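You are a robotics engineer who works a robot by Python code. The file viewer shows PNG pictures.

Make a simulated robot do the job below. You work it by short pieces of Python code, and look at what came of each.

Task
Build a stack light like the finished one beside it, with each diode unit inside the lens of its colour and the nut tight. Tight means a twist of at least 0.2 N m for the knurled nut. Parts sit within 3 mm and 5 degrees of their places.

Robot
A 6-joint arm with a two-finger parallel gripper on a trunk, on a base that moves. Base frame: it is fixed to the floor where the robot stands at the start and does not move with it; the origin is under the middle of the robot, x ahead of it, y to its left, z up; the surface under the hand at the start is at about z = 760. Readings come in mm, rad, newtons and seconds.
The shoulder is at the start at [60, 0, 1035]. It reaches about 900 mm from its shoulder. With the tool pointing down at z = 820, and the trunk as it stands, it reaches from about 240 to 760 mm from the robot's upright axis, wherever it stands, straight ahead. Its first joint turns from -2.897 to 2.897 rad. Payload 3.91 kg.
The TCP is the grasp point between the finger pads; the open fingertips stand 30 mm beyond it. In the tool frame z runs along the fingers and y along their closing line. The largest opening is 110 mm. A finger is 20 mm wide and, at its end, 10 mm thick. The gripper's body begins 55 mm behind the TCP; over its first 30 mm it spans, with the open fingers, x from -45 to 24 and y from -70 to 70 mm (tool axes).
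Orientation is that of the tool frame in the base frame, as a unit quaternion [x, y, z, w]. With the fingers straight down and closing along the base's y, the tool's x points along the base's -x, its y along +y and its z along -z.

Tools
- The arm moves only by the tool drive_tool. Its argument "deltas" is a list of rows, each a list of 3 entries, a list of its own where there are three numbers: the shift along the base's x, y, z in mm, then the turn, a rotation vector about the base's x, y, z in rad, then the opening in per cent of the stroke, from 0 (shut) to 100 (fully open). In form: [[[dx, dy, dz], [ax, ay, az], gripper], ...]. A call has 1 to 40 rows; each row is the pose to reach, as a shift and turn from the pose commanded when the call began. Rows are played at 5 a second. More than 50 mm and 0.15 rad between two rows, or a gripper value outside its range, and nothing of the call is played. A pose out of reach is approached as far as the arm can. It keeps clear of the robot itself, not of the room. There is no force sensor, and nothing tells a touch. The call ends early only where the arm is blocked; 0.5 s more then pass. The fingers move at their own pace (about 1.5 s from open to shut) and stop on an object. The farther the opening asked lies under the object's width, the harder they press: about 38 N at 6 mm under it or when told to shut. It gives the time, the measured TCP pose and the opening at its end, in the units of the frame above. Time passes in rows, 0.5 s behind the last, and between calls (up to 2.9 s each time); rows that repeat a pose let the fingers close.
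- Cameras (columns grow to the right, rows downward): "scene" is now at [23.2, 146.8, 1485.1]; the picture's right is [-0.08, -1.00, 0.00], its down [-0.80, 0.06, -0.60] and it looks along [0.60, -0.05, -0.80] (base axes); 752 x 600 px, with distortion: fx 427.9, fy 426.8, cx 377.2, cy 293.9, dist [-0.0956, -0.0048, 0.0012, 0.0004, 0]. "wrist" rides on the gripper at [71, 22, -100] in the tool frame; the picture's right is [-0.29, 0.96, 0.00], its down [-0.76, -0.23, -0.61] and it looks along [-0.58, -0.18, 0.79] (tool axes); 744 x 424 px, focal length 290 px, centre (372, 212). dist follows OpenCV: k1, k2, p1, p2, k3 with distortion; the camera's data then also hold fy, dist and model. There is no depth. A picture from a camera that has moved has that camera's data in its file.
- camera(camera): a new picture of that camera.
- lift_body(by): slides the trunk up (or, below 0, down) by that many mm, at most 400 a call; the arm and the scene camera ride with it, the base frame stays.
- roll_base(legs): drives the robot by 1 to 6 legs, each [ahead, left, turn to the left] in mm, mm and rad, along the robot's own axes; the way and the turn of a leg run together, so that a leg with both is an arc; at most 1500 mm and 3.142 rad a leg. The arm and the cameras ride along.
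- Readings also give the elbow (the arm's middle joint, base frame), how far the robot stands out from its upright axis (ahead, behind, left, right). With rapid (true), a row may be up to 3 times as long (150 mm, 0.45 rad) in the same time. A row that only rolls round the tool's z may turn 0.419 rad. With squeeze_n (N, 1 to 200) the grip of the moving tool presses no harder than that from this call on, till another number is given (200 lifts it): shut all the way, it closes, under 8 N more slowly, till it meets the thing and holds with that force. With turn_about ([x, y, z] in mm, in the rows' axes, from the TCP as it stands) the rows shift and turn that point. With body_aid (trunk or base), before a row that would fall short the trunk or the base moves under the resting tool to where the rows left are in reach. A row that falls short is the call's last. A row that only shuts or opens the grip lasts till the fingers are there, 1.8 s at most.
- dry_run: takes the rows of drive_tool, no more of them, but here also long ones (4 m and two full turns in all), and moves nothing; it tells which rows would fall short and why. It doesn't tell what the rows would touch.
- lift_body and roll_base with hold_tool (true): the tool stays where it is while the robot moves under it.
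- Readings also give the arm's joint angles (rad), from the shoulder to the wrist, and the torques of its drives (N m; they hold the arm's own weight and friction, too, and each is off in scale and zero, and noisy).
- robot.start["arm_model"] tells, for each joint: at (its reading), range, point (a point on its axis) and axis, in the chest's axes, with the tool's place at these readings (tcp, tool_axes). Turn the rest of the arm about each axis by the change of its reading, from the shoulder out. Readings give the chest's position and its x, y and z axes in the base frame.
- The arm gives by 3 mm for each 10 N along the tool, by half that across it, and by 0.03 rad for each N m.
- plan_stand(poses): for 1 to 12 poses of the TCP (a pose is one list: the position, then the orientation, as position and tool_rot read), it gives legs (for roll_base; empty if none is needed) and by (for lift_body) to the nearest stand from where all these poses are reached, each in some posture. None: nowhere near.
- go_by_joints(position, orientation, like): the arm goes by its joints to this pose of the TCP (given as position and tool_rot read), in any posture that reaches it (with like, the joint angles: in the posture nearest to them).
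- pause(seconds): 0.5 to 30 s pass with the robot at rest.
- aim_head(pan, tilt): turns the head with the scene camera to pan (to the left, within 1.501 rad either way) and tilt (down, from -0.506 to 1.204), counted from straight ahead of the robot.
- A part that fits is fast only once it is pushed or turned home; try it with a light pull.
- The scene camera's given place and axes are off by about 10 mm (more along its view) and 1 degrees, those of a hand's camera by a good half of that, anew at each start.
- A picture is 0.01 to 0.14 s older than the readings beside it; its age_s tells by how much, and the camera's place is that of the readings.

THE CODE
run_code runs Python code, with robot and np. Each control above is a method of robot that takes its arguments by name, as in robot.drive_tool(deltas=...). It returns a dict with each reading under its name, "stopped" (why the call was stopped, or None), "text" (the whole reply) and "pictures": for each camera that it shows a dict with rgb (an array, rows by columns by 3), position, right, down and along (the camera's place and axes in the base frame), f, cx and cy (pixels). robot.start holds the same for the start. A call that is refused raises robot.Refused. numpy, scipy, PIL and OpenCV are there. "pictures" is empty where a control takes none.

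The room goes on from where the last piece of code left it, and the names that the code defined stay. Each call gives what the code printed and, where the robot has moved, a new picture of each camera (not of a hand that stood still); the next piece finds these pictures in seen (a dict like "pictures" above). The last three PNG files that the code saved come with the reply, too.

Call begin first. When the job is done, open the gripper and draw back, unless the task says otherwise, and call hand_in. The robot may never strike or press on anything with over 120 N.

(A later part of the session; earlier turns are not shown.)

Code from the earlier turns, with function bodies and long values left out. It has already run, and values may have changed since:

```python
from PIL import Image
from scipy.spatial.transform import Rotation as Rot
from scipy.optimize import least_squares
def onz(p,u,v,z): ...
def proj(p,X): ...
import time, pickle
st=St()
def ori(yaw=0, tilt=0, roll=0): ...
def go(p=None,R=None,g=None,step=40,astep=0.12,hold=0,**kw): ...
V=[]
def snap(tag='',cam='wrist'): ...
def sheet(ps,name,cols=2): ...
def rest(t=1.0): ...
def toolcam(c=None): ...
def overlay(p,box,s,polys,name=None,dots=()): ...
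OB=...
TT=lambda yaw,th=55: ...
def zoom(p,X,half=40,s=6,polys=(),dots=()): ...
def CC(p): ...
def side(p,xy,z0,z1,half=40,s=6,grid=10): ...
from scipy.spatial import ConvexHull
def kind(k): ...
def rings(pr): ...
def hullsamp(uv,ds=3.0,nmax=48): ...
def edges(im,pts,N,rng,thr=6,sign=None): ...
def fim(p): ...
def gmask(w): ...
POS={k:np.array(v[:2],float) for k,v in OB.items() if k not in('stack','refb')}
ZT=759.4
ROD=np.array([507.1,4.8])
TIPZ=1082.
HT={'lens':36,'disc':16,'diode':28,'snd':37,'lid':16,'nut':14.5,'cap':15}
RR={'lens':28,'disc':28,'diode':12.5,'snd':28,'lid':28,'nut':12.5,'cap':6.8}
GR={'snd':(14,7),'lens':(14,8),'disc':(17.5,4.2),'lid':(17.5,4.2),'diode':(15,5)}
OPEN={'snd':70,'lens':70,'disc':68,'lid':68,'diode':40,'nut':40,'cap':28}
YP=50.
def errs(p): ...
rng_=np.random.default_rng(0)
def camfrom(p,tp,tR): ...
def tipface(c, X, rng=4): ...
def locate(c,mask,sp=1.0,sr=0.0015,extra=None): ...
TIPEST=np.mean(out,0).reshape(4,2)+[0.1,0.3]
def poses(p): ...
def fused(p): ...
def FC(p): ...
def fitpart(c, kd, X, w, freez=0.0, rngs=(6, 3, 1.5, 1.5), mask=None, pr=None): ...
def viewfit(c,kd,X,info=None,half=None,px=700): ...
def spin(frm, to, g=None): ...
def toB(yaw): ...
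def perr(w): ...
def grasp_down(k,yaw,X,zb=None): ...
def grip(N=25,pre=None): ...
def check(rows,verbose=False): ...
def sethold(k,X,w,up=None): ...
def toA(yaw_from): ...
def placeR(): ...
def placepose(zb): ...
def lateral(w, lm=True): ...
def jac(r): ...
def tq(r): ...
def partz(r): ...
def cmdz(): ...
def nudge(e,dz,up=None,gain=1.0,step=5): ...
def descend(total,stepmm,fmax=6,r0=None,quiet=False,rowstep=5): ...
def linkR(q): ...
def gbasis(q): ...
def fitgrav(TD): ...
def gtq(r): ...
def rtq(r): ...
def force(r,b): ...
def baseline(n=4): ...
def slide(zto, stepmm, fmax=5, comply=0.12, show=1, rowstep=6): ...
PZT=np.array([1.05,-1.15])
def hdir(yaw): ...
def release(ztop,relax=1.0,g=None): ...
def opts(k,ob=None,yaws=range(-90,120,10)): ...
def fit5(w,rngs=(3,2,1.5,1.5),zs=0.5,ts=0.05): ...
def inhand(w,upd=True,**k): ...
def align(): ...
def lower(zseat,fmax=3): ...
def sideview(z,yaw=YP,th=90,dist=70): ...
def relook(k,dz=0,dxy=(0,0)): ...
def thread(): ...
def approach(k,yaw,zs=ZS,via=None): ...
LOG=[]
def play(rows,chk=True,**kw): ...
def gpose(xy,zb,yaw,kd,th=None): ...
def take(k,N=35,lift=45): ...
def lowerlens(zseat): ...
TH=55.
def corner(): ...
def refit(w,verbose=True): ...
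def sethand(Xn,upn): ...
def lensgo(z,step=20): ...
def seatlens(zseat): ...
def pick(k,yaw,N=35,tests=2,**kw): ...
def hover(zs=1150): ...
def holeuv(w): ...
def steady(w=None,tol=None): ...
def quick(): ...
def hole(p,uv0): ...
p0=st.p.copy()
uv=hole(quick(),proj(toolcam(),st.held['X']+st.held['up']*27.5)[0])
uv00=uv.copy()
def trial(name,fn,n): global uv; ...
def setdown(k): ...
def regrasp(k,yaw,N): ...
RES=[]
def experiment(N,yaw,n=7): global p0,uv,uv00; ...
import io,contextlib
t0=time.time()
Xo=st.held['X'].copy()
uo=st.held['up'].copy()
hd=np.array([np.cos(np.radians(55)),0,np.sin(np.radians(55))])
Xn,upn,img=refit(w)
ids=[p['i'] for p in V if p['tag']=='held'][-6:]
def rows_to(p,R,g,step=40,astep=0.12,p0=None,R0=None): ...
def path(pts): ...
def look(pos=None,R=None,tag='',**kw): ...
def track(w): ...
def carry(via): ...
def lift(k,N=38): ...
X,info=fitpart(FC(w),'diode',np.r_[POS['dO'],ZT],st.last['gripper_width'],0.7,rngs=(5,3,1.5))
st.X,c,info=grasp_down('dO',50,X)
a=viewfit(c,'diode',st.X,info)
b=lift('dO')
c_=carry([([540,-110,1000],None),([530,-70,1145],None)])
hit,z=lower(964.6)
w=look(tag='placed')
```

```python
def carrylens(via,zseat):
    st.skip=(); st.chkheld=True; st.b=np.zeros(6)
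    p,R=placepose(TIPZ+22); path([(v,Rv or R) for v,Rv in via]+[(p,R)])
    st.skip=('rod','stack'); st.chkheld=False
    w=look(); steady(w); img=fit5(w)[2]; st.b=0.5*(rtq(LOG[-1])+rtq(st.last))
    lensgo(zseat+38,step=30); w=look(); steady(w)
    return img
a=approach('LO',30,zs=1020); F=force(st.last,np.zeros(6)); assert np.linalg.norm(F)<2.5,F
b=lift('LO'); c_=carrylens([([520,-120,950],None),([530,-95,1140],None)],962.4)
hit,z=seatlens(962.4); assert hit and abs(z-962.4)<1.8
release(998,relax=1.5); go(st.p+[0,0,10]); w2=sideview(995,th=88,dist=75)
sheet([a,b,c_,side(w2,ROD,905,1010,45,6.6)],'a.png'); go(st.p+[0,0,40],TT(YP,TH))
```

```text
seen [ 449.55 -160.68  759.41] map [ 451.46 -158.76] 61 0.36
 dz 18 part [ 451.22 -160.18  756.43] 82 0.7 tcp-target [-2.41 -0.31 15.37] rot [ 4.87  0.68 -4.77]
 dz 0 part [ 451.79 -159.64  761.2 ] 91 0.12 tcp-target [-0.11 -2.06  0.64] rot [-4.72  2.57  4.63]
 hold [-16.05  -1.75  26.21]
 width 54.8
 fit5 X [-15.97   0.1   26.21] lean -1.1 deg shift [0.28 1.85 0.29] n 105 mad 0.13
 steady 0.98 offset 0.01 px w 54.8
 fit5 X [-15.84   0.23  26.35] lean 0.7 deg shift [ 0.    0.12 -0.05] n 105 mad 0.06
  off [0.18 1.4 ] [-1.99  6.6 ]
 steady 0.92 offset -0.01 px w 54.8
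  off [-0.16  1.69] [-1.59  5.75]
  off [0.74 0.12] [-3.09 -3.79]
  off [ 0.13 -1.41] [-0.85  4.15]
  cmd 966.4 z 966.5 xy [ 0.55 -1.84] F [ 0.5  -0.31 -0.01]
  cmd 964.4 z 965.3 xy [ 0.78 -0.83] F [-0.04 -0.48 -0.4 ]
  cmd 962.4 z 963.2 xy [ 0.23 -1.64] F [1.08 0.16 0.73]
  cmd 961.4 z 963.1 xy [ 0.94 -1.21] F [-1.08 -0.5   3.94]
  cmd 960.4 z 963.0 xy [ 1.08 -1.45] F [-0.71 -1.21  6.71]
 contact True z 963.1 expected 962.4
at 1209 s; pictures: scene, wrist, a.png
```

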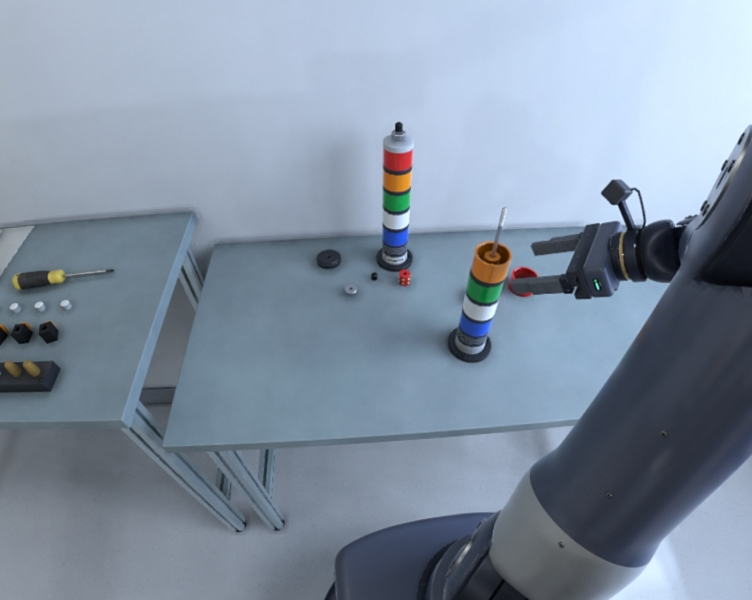

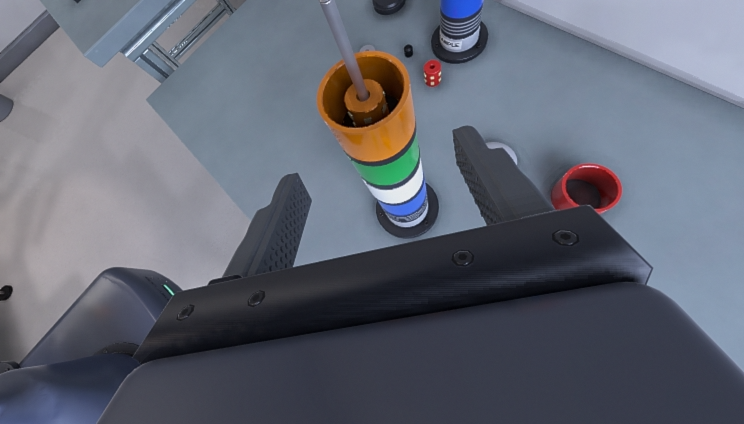

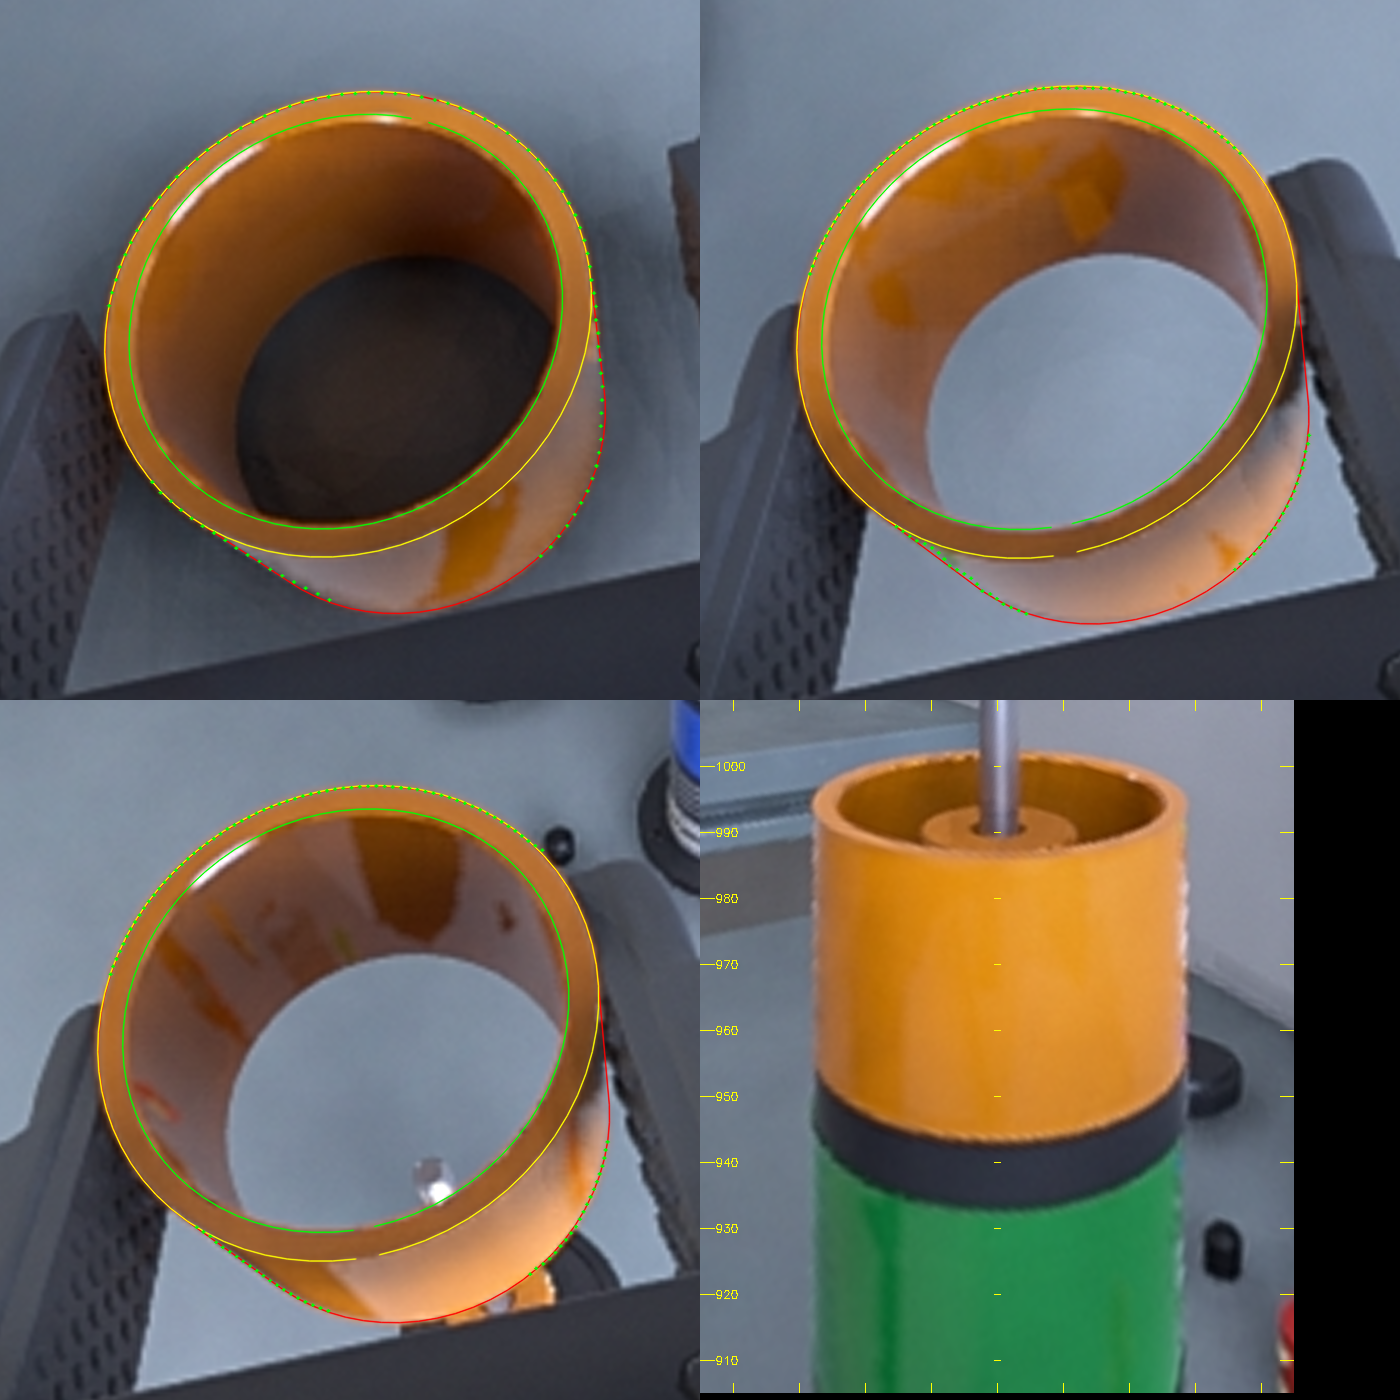

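```python
go([st.p[0],st.p[1],1155]); go([620,200,1155],TT(35,TH))
a=approach('disc3',30,via=[[745,245,1000]]); F=force(st.last,np.zeros(6)); assert np.linalg.norm(F)<2.5,F
print(' corner',corner())
if abs(corner()-3.6)>0.7: relook('disc3',3.6-corner())
b=lift('disc3'); c_=carry([([700,235,950],TT(35,TH)),([560,110,1140],None)]); sheet([a,b,c_],'a.png')
thread(); hit,z=lower(994.2,fmax=5); assert hit and abs(z-994.2)<1.8
release(1010,relax=2); go(st.p+[0,0,10]); w2=sideview(1010,th=88,dist=75)
sheet([a,b,c_,side(w2,ROD,920,1025,45,6.6)],'a.png'); go(st.p+[0,0,40],TT(YP,TH))
GR['diode']=(11,4); opts('dR',yaws=range(-60,60,5))
```

```text
seen [777.57 256.9  760.09] map [776.59 257.37] 79 0.16
 dz 18 part [777.42 256.8  760.45] 104 0.1 tcp-target [-2.08 -1.33 20.43] rot [ 3.99  1.49 -2.34]
 dz 0 part [777.33 256.59 759.59] 108 0.2 tcp-target [ 1.15  0.57 -1.7 ] rot [-3.29 -0.71 -1.99]
 corner 3.0848973344410524
 hold [-14.7   -0.2   28.67]
 width 54.6
 fit5 X [-14.45   0.09  29.18] lean 0.2 deg shift [0.24 0.29 0.5 ] n 144 mad 0.05
 steady 1.00 offset 0.12 px w 54.6
 fit5 X [-14.39   0.09  29.2 ] lean 0.3 deg shift [ 0.03  0.   -0.01] n 147 mad 0.09
 lateral [0.68 1.69] by source [[-0.8, 2.1], [0.4, 0.9], [1.1, 2.4], [0.4, 1.4]] z 1096.9 tilt [-2.96  0.18]
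 steady 1.00 offset -0.00 px w 54.6
 lateral [0.44 0.02] by source [[1.7, 0.9], [-0.5, -1.0], [0.4, 0.6], [0.9, -0.1]] z 1091.8 tilt [-3.13  0.37]
 steady 1.00 offset -0.00 px w 54.6
 lateral [-1.02 -0.84] by source [[-1.6, -1.0], [-1.2, -0.9], [-0.5, -0.1], [-1.4, -1.6]] z 1085.7 tilt [-3.83  0.38]
  cmd 1080.2 z 1079.2 xy [1.39 0.38] F [-0.23 -0.61  0.62]
  cmd 1076.2 z 1075.2 xy [ 0.98 -0.01] F [-0.83 -0.21  0.57]
  cmd 1074.0 z 1073.3 xy [ 0.47 -0.29] F [ 0.6   0.88 -0.23]
  cmd 1060.0 z 1058.9 xy [ 1.43 -0.54] F [-0.32  1.24  0.48]
  cmd 1002.2 z 1001.9 xy [1.59 0.84] F [-0.64 -0.19 -0.27]
  cmd 999.2 z 998.3 xy [ 1.1 -0.4] F [-0.75 -0.39  0.57]
  cmd 996.2 z 996.0 xy [ 0.98 -0.69] F [ 1.1   0.38 -0.2 ]
  cmd 993.2 z 994.3 xy [0.96 0.02] F [-0.61  0.49  3.9 ]
  cmd 992.2 z 994.2 xy [ 1.03 -0.54] F [-0.73  0.18  4.05]
  cmd 991.2 z 994.4 xy [ 0.82 -0.3 ] F [2.29 0.77 6.6 ]
 contact True z 994.2 expected 994.2
-25 (7.4, 'refb', 'fing') margin 0.73 q5..7 [-2.12  0.55 -0.59] [-0.68  0.8  -2.27]
-20 (9.4, 'refb', 'fing') margin 0.55 q5..7 [-2.31  0.52 -0.48] [-0.58  0.72 -2.4 ]
-15 (11.6, 'refb', 'fing') margin 0.35 q5..7 [-2.51  0.49 -0.37] [-0.46  0.66 -2.56]
-10 (13.4, 'refb', 'fing') margin 0.13 q5..7 [-2.73  0.46 -0.24] [-0.32  0.61 -2.75]
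at 1258 s; pictures: scene, wrist, a.png
```

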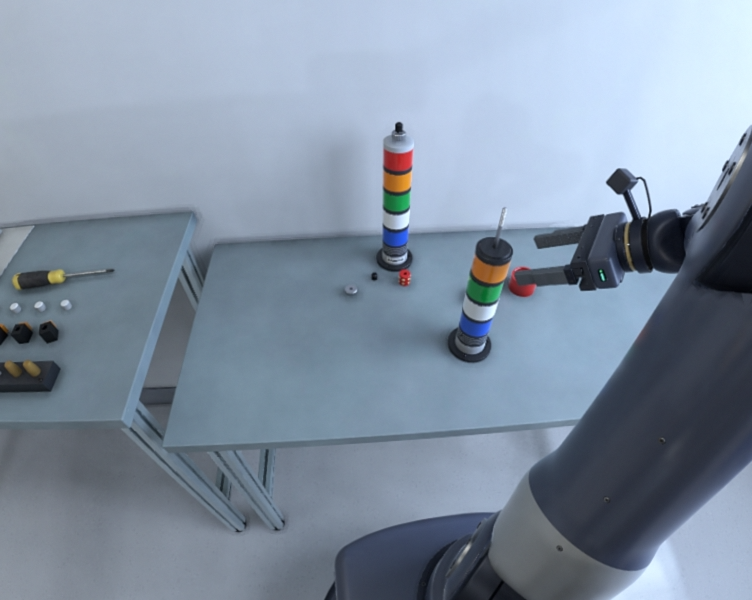

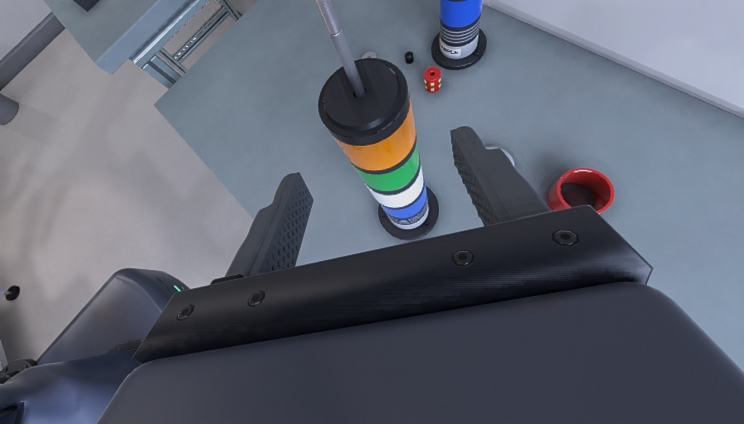

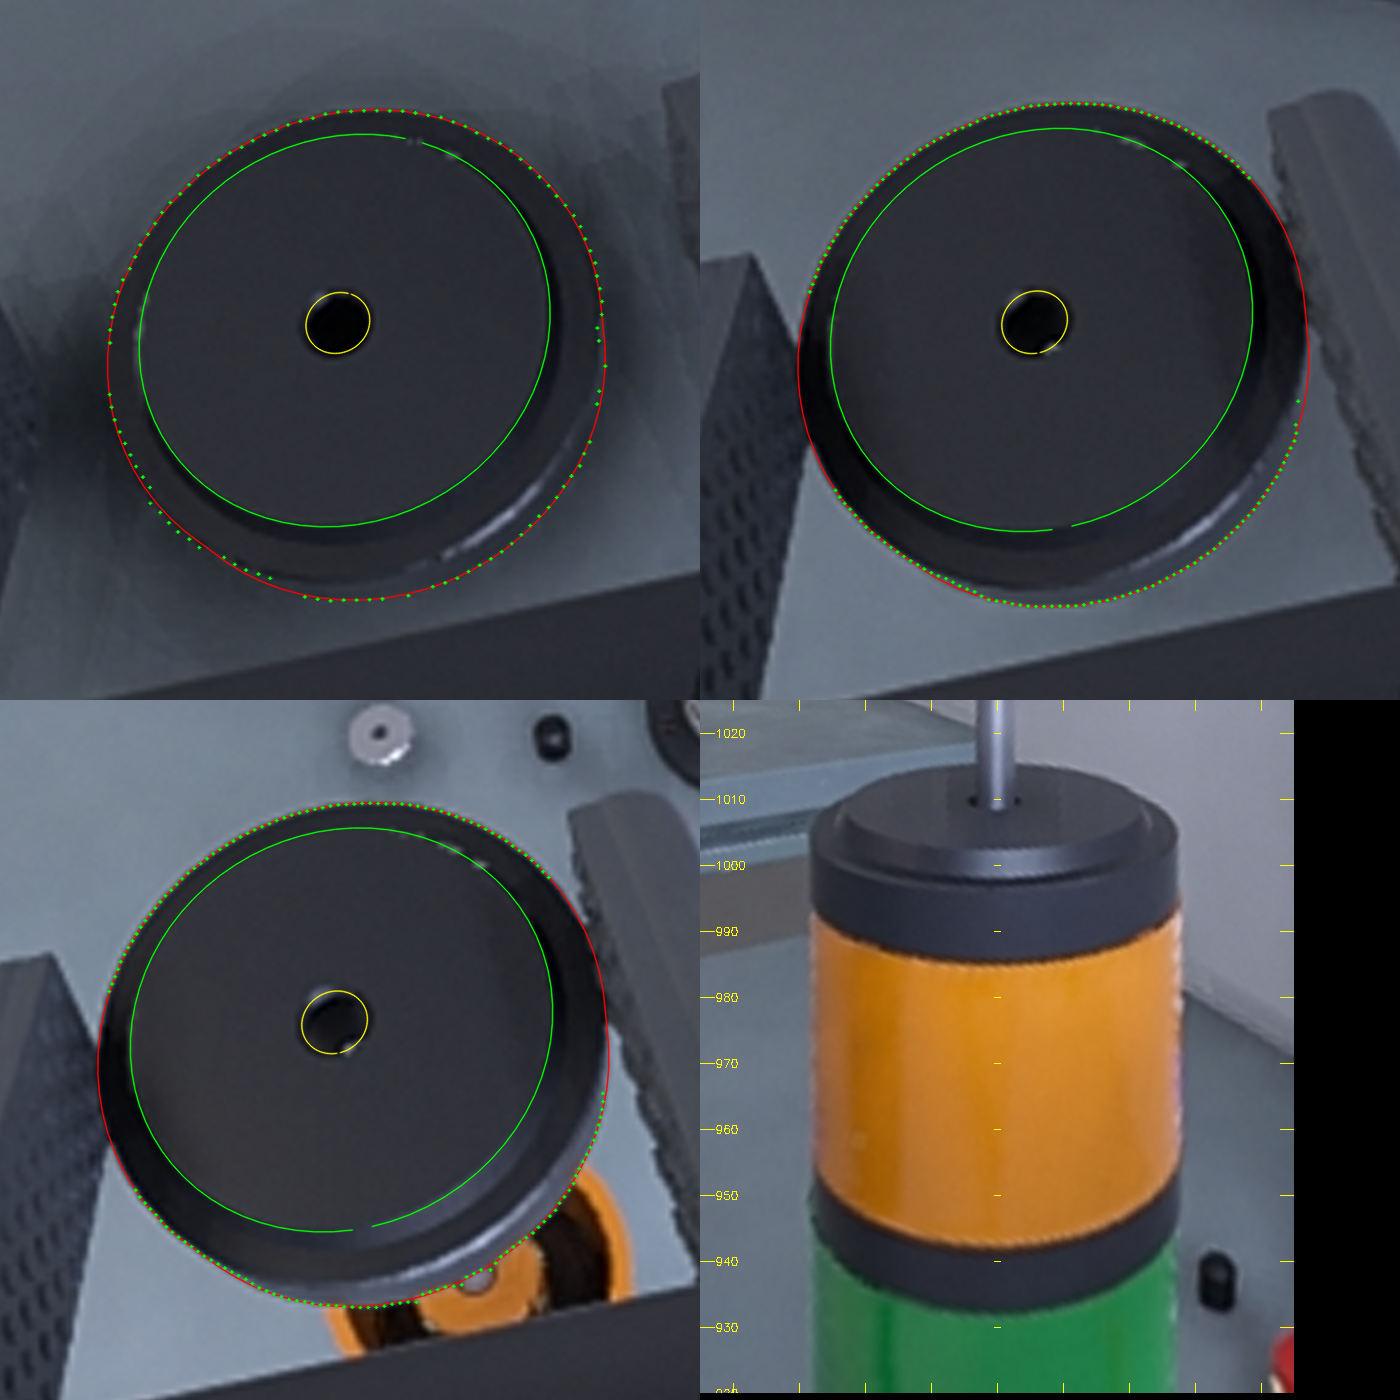

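```python
TIP55=TIPEST.copy(); PZT55=PZT.copy()
def mode(yp,th,roll):
    global YP,TH,ROLL
    YP,TH,ROLL=float(yp),float(th),roll
ROLL=180
TT=lambda yaw,th=None: ori(yaw,TH if th is None else th,ROLL)
def tipside(c,X,rng=4):
    # outline of the threaded end; x,y free, height fixed
    X=np.array(X,float); im=fim(c)
    for it in range(4):
        RG=rings([(2.3,0),(2.9,-.6),(2.9,-28)]); a,b,t,pts,N,P=hullsamp(proj(c,RG+X),0.7,200)
        Q=RG[a]*(1-t[:,None])+RG[b]*t[:,None]; m=Q[:,2]>-14
        e,ok,G=edges(im,pts[m],N[m],rng if it<2 else 1.5,thr=4); Q=Q[m][ok]; N=N[m][ok]; e=e[ok]
        s=least_squares(lambda x:((proj(c,Q+np.r_[x[:2],X[2]])-e)*N).sum(1),X[:2],loss='cauchy',f_scale=0.3); X[:2]=s.x[:2]
    return X,np.median(np.abs(s.fun))
def rehearse(p0,R0,n=5):
    global TIPEST,PZT
    out=[];T=[]
    for i in range(n):
        d=np.r_[rng_.uniform(-3,3,2),0]; go(p0+d+[0,0,12],R0); p=look(p0+d,R0,'reh',step=10)
        c,d6=locate(CC(p),gmask(st.last['gripper_width'])); X,mad=tipside(c,np.r_[ROD,TIPZ],2.5); uv=proj(c,X)[0]
        RG=proj(c,rings([(2.3,0),(2.9,-.6),(2.9,-28)])+X); h=ConvexHull(RG).vertices
        T.append(overlay(p,(uv[0]-20,uv[1]-20,int(uv[0]-20)+40,int(uv[1]-20)+40),9,[RG[np.r_[h,h[0]]],proj(c,rings([(2.3,0)])+X)]))
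        row=np.r_[X[:2],np.concatenate([onz(camfrom(p,*ps),*uv,TIPZ)[:2] for ps in poses(p)])]; out.append(row); print(row,round(mad,2))
    print(np.mean(out,0),np.std(out,0)); sheet(T,'a.png',3)
    TIPEST=np.mean(out,0).reshape(4,2); PZT=TIPEST[2:].mean(0)-ROD
go([st.p[0],st.p[1],1150]); go([450,-20,1150],TT(50,0)); spin(-130,0)
mode(0,20,0); GR['diode']=(6,3.5)
opts('dR',yaws=range(-40,50,10))
p0,R0=gpose(ROD,TIPZ+8,YP,'diode'); go(p0+[0,0,25],R0); rehearse(p0,R0)
```

```text
-20 (10.3, 'refb', 'fing') margin 0.41 q5..7 [-0.22  0.6   0.54] [-0.13  1.6   0.35]
-10 (14.9, 'refb', 'fing') margin 0.43 q5..7 [-0.11  0.56  0.26] [-0.06  1.57  0.16]
0 (19.1, 'refb', 'fing') margin 0.44 q5..7 [ 0.02  0.55 -0.04] [ 0.01  1.57 -0.02]
10 (19.2, 'refb', 'fing') margin 0.43 q5..7 [ 0.14  0.57 -0.33] [ 0.08  1.58 -0.21]
20 (13.9, 'stack', 'arm10') margin 0.40 q5..7 [ 0.25  0.61 -0.6 ] [ 0.14  1.61 -0.39]
30 (7.6, 'stack', 'arm10') margin 0.35 q5..7 [ 0.33  0.67 -0.85] [ 0.2   1.66 -0.57]
[507.63   5.21 506.82   4.52 507.85   4.24 507.47   5.28] 0.15
[507.06   4.94 507.6    5.89 506.83   4.15 508.67   5.76] 0.12
[507.1    4.85 506.98   4.76 507.34   4.63 507.06   5.89] 0.09
[507.56   4.96 506.87   5.11 508.77   4.19 507.63   5.94] 0.1
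[507.92   4.9  508.65   5.22 506.68   4.46 508.09   5.62] 0.08
[507.45   4.97 507.38   5.1  507.5    4.33 507.78   5.7 ] [0.33 0.12 0.69 0.47 0.76 0.18 0.55 0.24]
at 1278 s; pictures: scene, wrist, a.png
```

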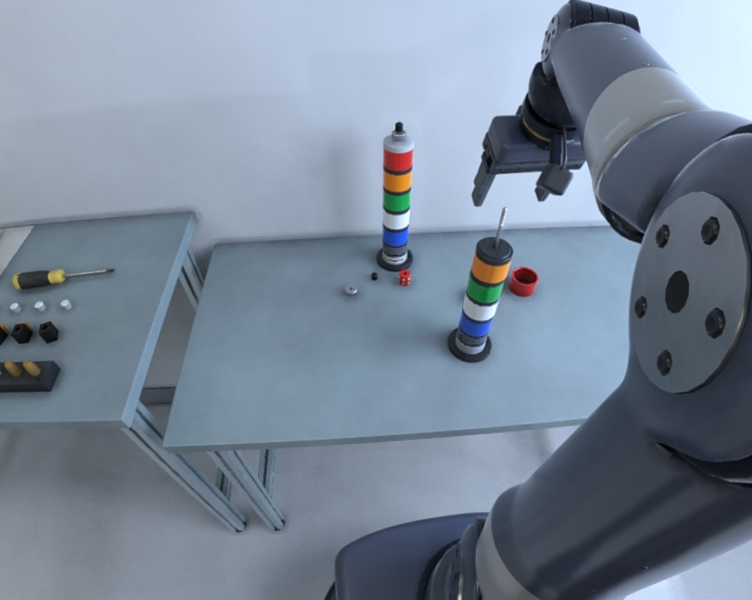

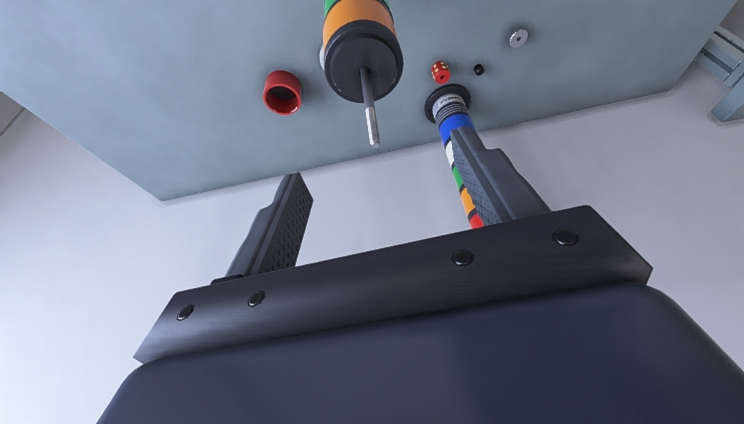

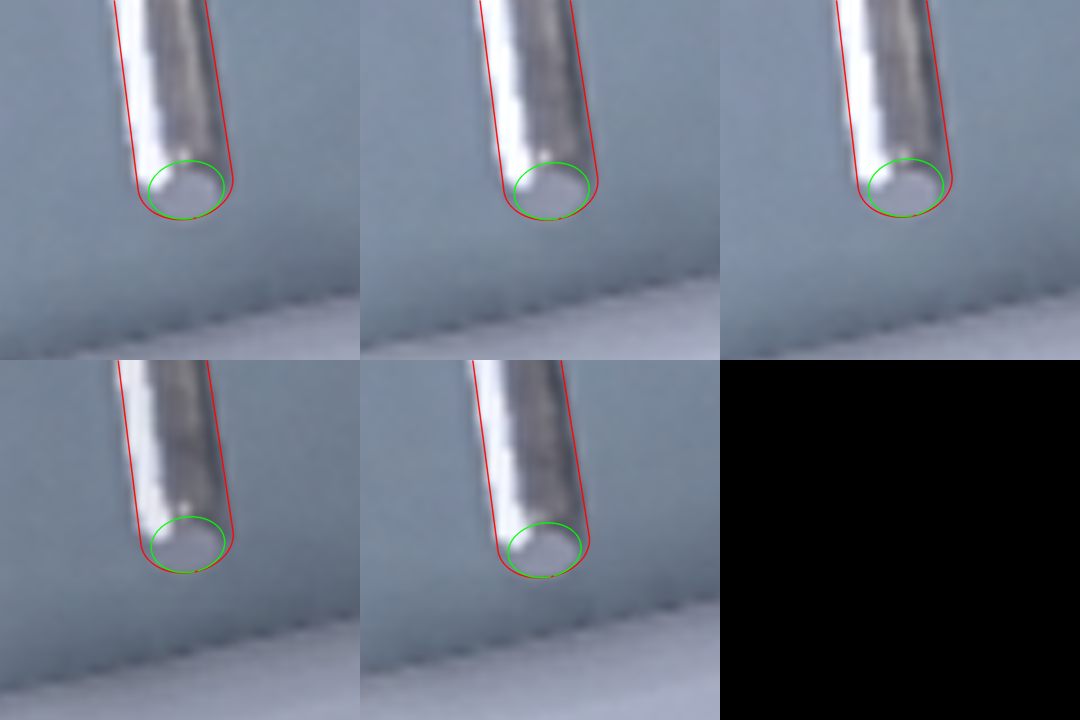

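```python
go(st.p+[0,0,30]); go([640,110,1150],g=OPEN['diode'])
a=approach('dR',0,via=[[660,100,1000]]); print(force(st.last,np.zeros(6)))
Xs=[]
for w in V[-2:]:
    X,info=fitpart(FC(w),'diode',np.r_[st.X[:2],ZT],st.last['gripper_width'],0.15,rngs=(3,2,1.5)); Xs.append(X); print(X,info['mad'])
b=viewfit(FC(w),'diode',X,info); print(st.X,POS['dR']); sheet([a,b],'a.png')
```

```text
seen [688.59  99.11 759.76] map [687.65  99.06] 80 0.16
 dz 18 part [687.83  99.03 760.15] 93 0.24 tcp-target [ 2.39 -1.01 18.6 ] rot [-0.71  0.3  -3.28]
 dz 0 part [688.58  98.35 760.5 ] 97 0.21 tcp-target [-0.79 -0.26  0.63] rot [-1.61  0.89  5.61]
[ 0.   -0.21  0.21]
[688.47  99.01 759.45] 0.25
[689.71  98.35 759.48] 0.38
[688.58  98.35 760.5 ] [687.65  99.06]
at 1288 s; pictures: scene, wrist, a.png
```

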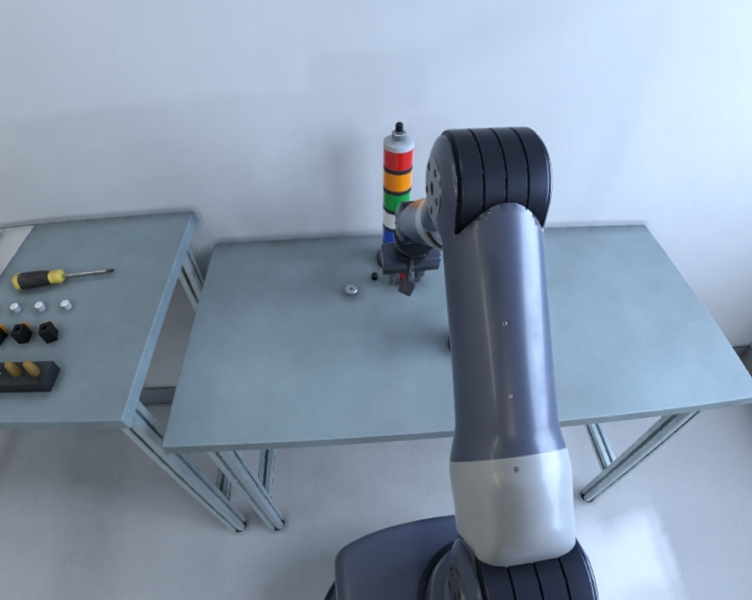

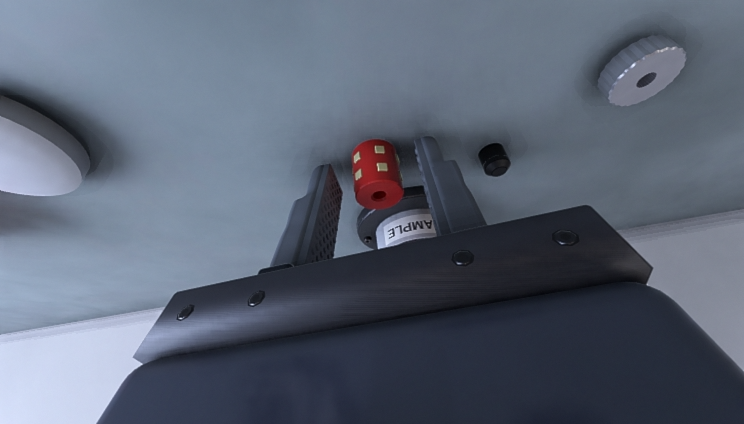

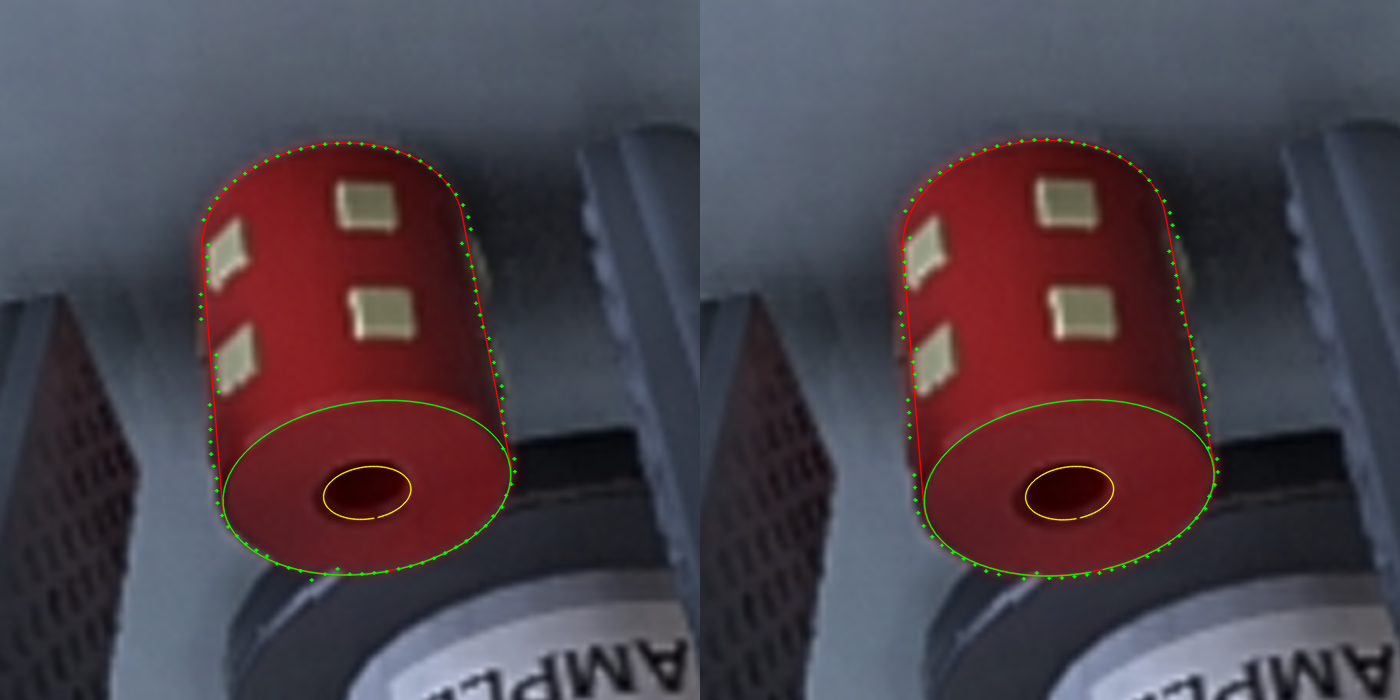

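```python
def release_up(ztop,relax=1.0,g=None,up=70):
    kd=st.held['kd']; go(st.p+[0,0,relax]); st.skip=('rod','stack'); st.held=None
    go(g=(st.last['gripper_width']+3)/1.1); go(g=g or OPEN[kd]+4)
    OB['stack']=(*ROD,28,ztop); go(st.p+[0,0,12],step=10); go(st.p+[0,0,up],step=25); st.skip=(); st.chkheld=True
st.X=np.array([689.0,98.35,760.1])
b=lift('dR'); c_=carry([([650,95,920],None),([570,50,1145],None)]); sheet([b,c_],'a.png')
thread(); hit,z=lower(1010.6); assert hit and abs(z-1010.6)<2.2
release_up(1039); w=look(tag='placed'); sheet([b,c_,zoom(w,np.r_[ROD,1020],70,5)],'a.png')
```

```text
hold [ 5.17  0.28 35.4 ]
 width 22.6
 fit5 X [ 5.08  0.06 35.63] lean 0.6 deg shift [-0.24 -0.22  0.29] n 59 mad 0.13
 steady 1.00 offset -0.06 px w 22.6
 fit5 X [ 4.96 -0.05 35.94] lean 0.0 deg shift [-0.13 -0.11  0.31] n 59 mad 0.06
 lateral [-0.09  1.21] by source [[-1.3, 1.5], [1.7, 1.5], [-0.1, 0.9], [-1.0, 1.4]] z 1096.8 tilt [2.71 2.33]
 steady 1.00 offset 0.00 px w 22.6
 lateral [ 0.81 -0.1 ] by source [[0.6, 1.1], [2.0, 0.2], [0.5, -0.8], [0.5, 0.4]] z 1092.8 tilt [3.19 1.92]
 steady 1.00 offset -0.04 px w 22.6
 lateral [-0.18 -0.5 ] by source [[-0.3, -0.7], [1.0, -0.1], [-0.3, -1.2], [-0.6, 0.0]] z 1085.3 tilt [-4.72  4.62]
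  cmd 1080.0 z 1081.1 xy [ 1.91 -1.18] F [-0.53  0.16  0.68]
  cmd 1076.0 z 1076.7 xy [ 1.01 -0.36] F [-0.7  -0.13  0.9 ]
  cmd 1059.0 z 1061.2 xy [ 2.23 -0.2 ] F [-1.37 -0.89  0.78]
  cmd 1048.0 z 1049.5 xy [1.42 0.22] F [-0.49 -1.04  0.47]
  cmd 1015.6 z 1017.2 xy [ 1.95 -0.87] F [-1.56  1.68  1.12]
  cmd 1012.6 z 1013.0 xy [ 1.8  -0.27] F [2.22 1.54 0.36]
  cmd 1009.6 z 1010.9 xy [ 1.27 -0.67] F [-0.49 -0.28  0.29]
  cmd 1007.6 z 1010.5 xy [ 1.24 -0.86] F [-1.45 -0.34  5.62]
 contact True z 1010.3 expected 1010.6
at 1319 s; pictures: scene, wrist, a.png
```

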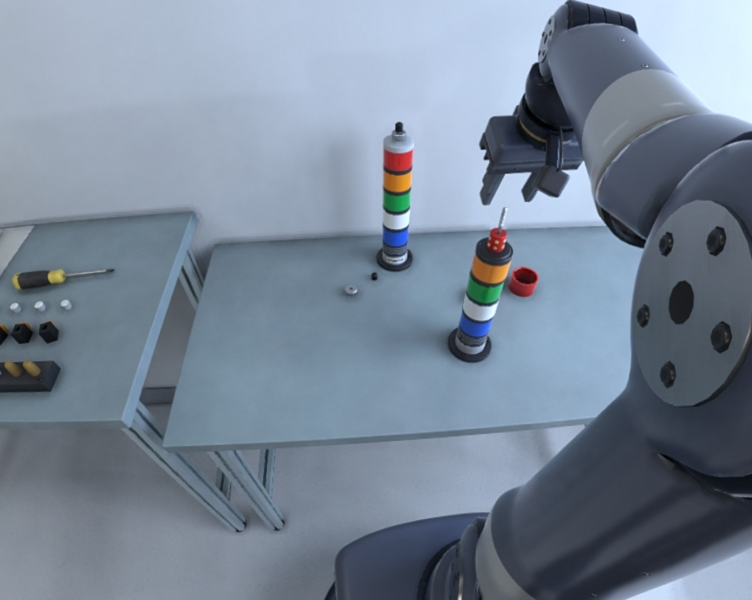

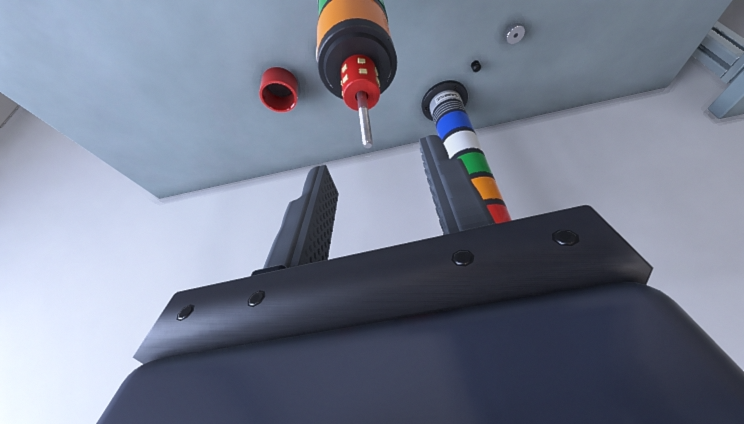

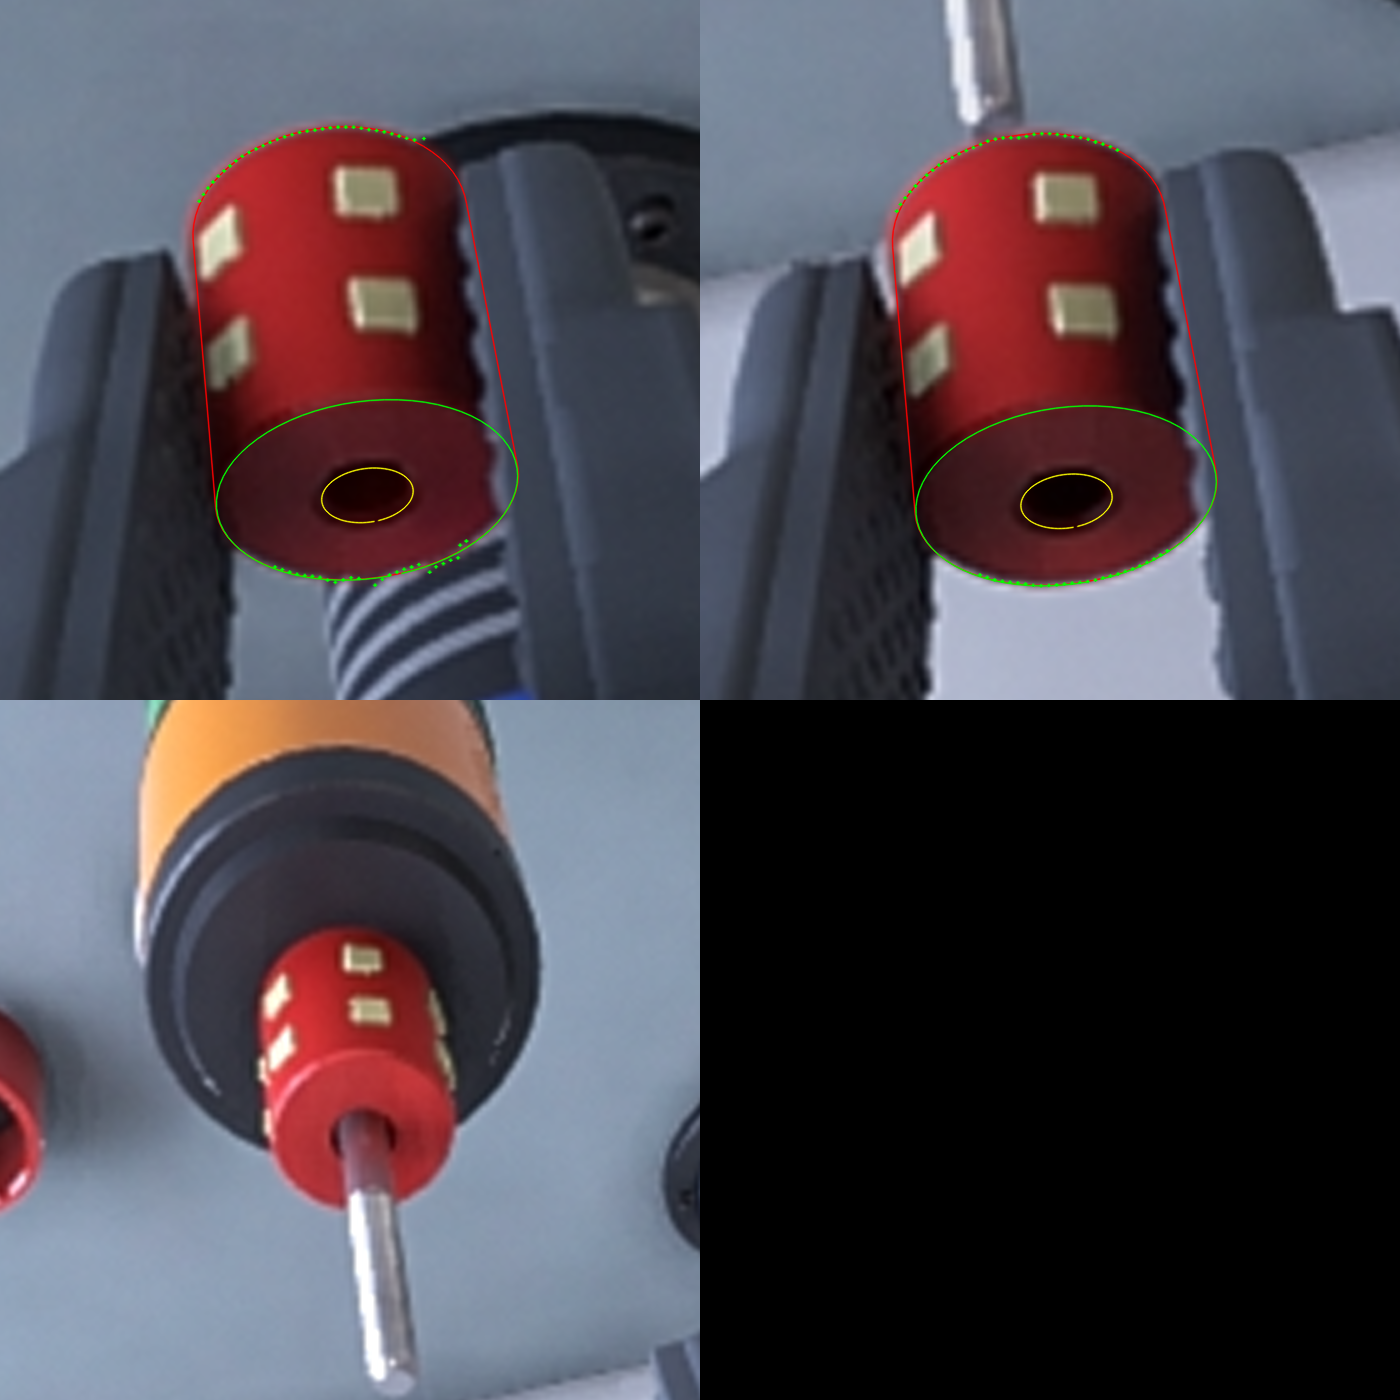

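```python
TIP20=TIPEST.copy(); PZT20=PZT.copy()
go([st.p[0],st.p[1],1150]); go([460,-40,1150],ori(0)); spin(0,-130)
mode(50,55,180); TIPEST=TIP55.copy(); PZT=PZT55.copy(); GR['lens']=(11,4)
opts('LR',yaws=range(0,70,10))
a=approach('LR',30,via=[[560,-140,1120],[620,-155,950]]); F=force(st.last,np.zeros(6)); assert np.linalg.norm(F)<2.5,F
b=lift('LR'); c_=carrylens([([600,-130,950],None),([560,-80,1140],None)],1008.6)
hit,z=seatlens(1008.6); assert hit and abs(z-1008.6)<1.8
release(1044,relax=1.5); go(st.p+[0,0,10]); w2=sideview(1040,th=88,dist=75)
sheet([a,b,c_,side(w2,ROD,950,1055,45,6.6)],'a.png'); go(st.p+[0,0,40],TT(YP,TH)); opts('lid',yaws=range(20,110,10))
```

```text
0 (17.6, 'lid', 'fing') margin 0.76 q5..7 [2.05 0.56 0.64] [0.7  0.82 2.24]
10 (19.3, 'lid', 'fing') margin 0.95 q5..7 [1.74 0.66 0.79] [0.81 0.99 2.05]
20 (22.8, 'lid', 'fing') margin 0.83 q5..7 [1.5  0.79 0.9 ] [0.88 1.17 1.92]
30 (22.5, 'lid', 'fing') margin 0.65 q5..7 [1.31 0.94 0.96] [0.92 1.36 1.83]
40 (23.6, 'lid', 'fing') margin 0.46 q5..7 [1.16 1.09 1.  ] [0.95 1.55 1.77]
50 (24.1, 'table', 'body') margin 0.27 q5..7 [1.04 1.25 1.01] [0.98 1.74 1.74]
 seen [ 637.81 -151.72  760.38] map [ 636.92 -149.91] 80 0.17
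 dz 18 part [ 637.88 -151.41  761.26] 95 0.07 tcp-target [-0.03 -1.38 20.92] rot [-4.59  1.18  0.96]
 dz 0 part [ 637.47 -151.38  760.88] 90 0.12 tcp-target [ 0.21  2.06 -1.66] rot [ 5.17 -0.49  1.99]
 hold [-15.96   1.81  23.03]
 width 54.8
 fit5 X [-15.66   0.27  23.3 ] lean -0.8 deg shift [ 0.44 -1.54  0.48] n 93 mad 0.08
 steady 1.00 offset 0.04 px w 54.8
 fit5 X [-15.56   0.33  23.57] lean 0.7 deg shift [-0.03  0.05  0.09] n 97 mad 0.07
  off [-0.21  2.97] [-3.98  4.87]
 steady 0.98 offset 0.06 px w 54.8
  off [-0.52  0.66] [1.86 0.72]
  off [-0.8  -0.71] [1.86 0.72]
  off [0.18 0.53] [1.96 2.72]
  cmd 1012.6 z 1011.6 xy [ 1.1  -1.12] F [ 1.44  0.51 -1.01]
  cmd 1010.6 z 1011.0 xy [ 0.89 -1.05] F [ 0.43 -0.   -0.35]
  cmd 1008.6 z 1008.7 xy [ 2.07 -1.9 ] F [-0.68  0.09  0.21]
  cmd 1006.6 z 1008.0 xy [ 1.57 -2.35] F [-1.01  0.09  4.74]
  cmd 1005.6 z 1008.9 xy [ 1.7  -2.13] F [-0.38  0.85  6.72]
 contact True z 1009.0 expected 1008.6
40 (14.4, 'stack', 'body') margin 0.64 q5..7 [1.35 0.95 0.8 ] [0.94 1.37 1.73]
50 (24.2, 'stack', 'body') margin 0.46 q5..7 [1.18 1.08 0.85] [0.96 1.54 1.66]
60 (25.1, 'table', 'body') margin 0.29 q5..7 [1.05 1.23 0.87] [0.97 1.72 1.61]
70 (25.1, 'table', 'body') margin 0.11 q5..7 [0.94 1.38 0.87] [0.99 1.9  1.58]
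at 1363 s; pictures: scene, wrist, a.png
```

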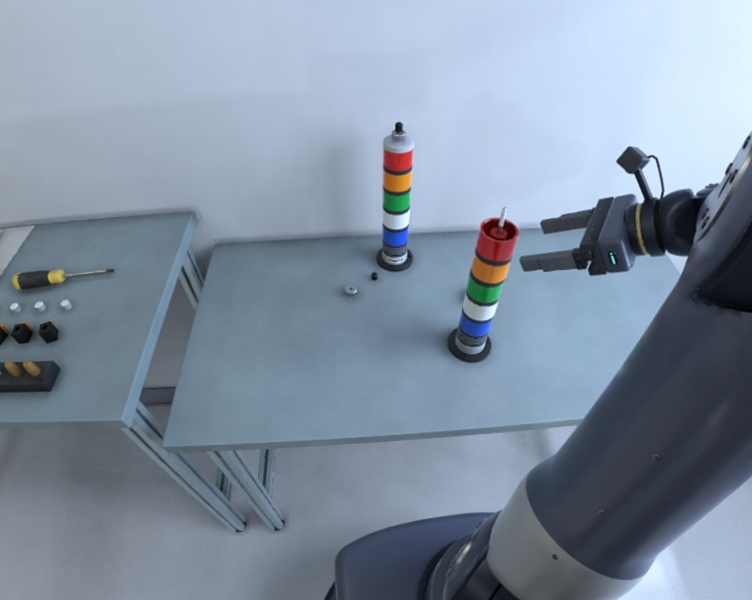

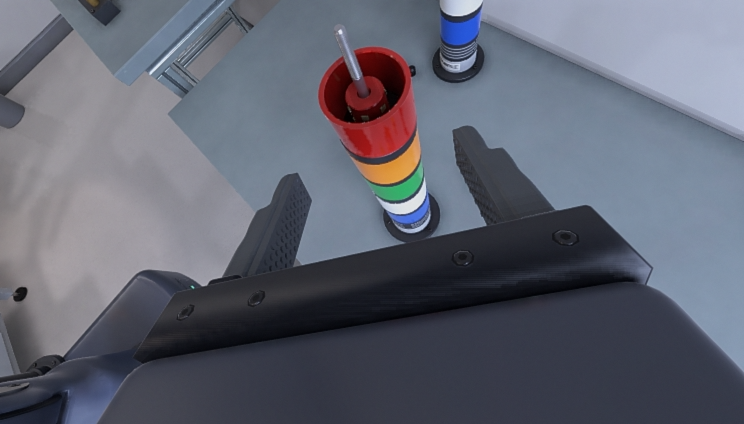

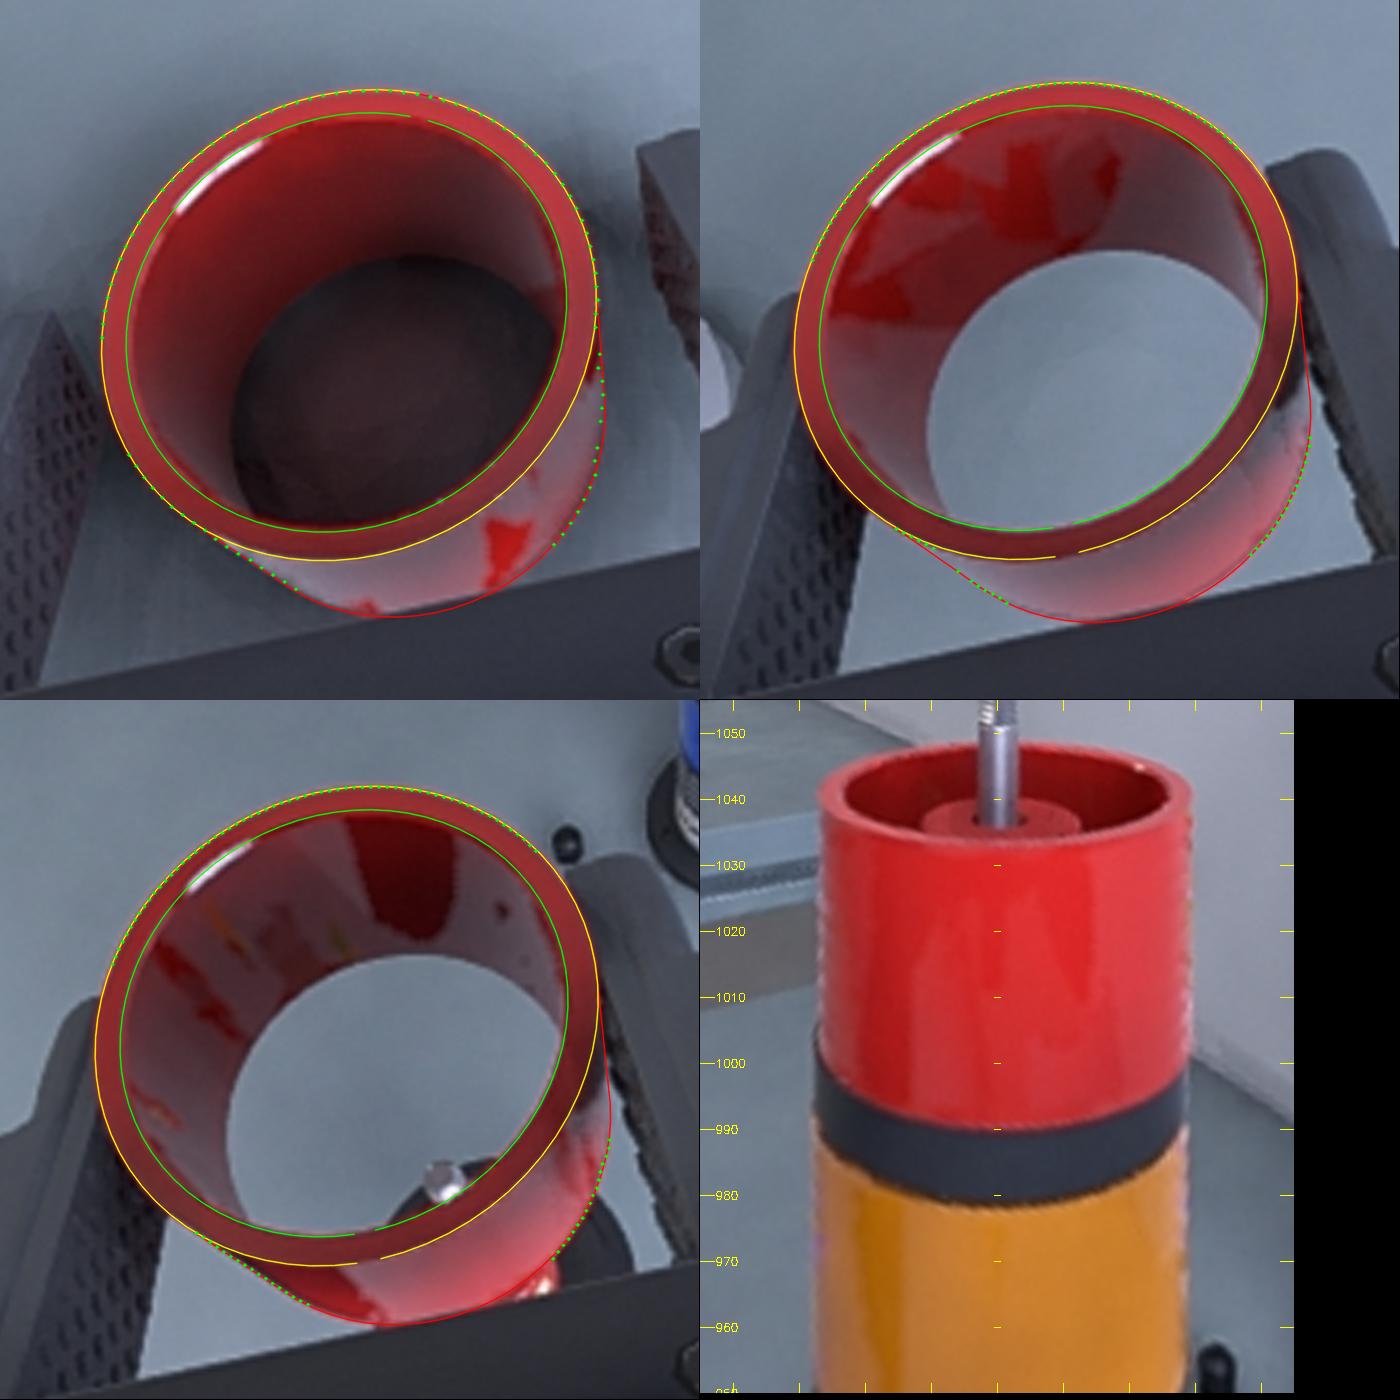

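```python
go(st.p+[10,-50,0])
a=approach('lid',55,via=[[590,-110,1000]]); F=force(st.last,np.zeros(6)); assert np.linalg.norm(F)<2.5,F
print(' corner',corner()); Image.fromarray(a).save('a.png')
```

```text
seen [619.5  -49.36 760.33] map [618.42 -48.41] 79 0.11
 dz 18 part [619.62 -49.   760.8 ] 100 0.06 tcp-target [ 0.22  0.86 15.74] rot [-2.78 -0.78  0.96]
 dz 0 part [618.79 -49.55 760.37] 120 0.06 tcp-target [ 0.16 -0.83 -0.26] rot [-2.51  0.61  1.48]
 corner 3.7253973274108603
at 1372 s; pictures: scene, wrist, a.png
```

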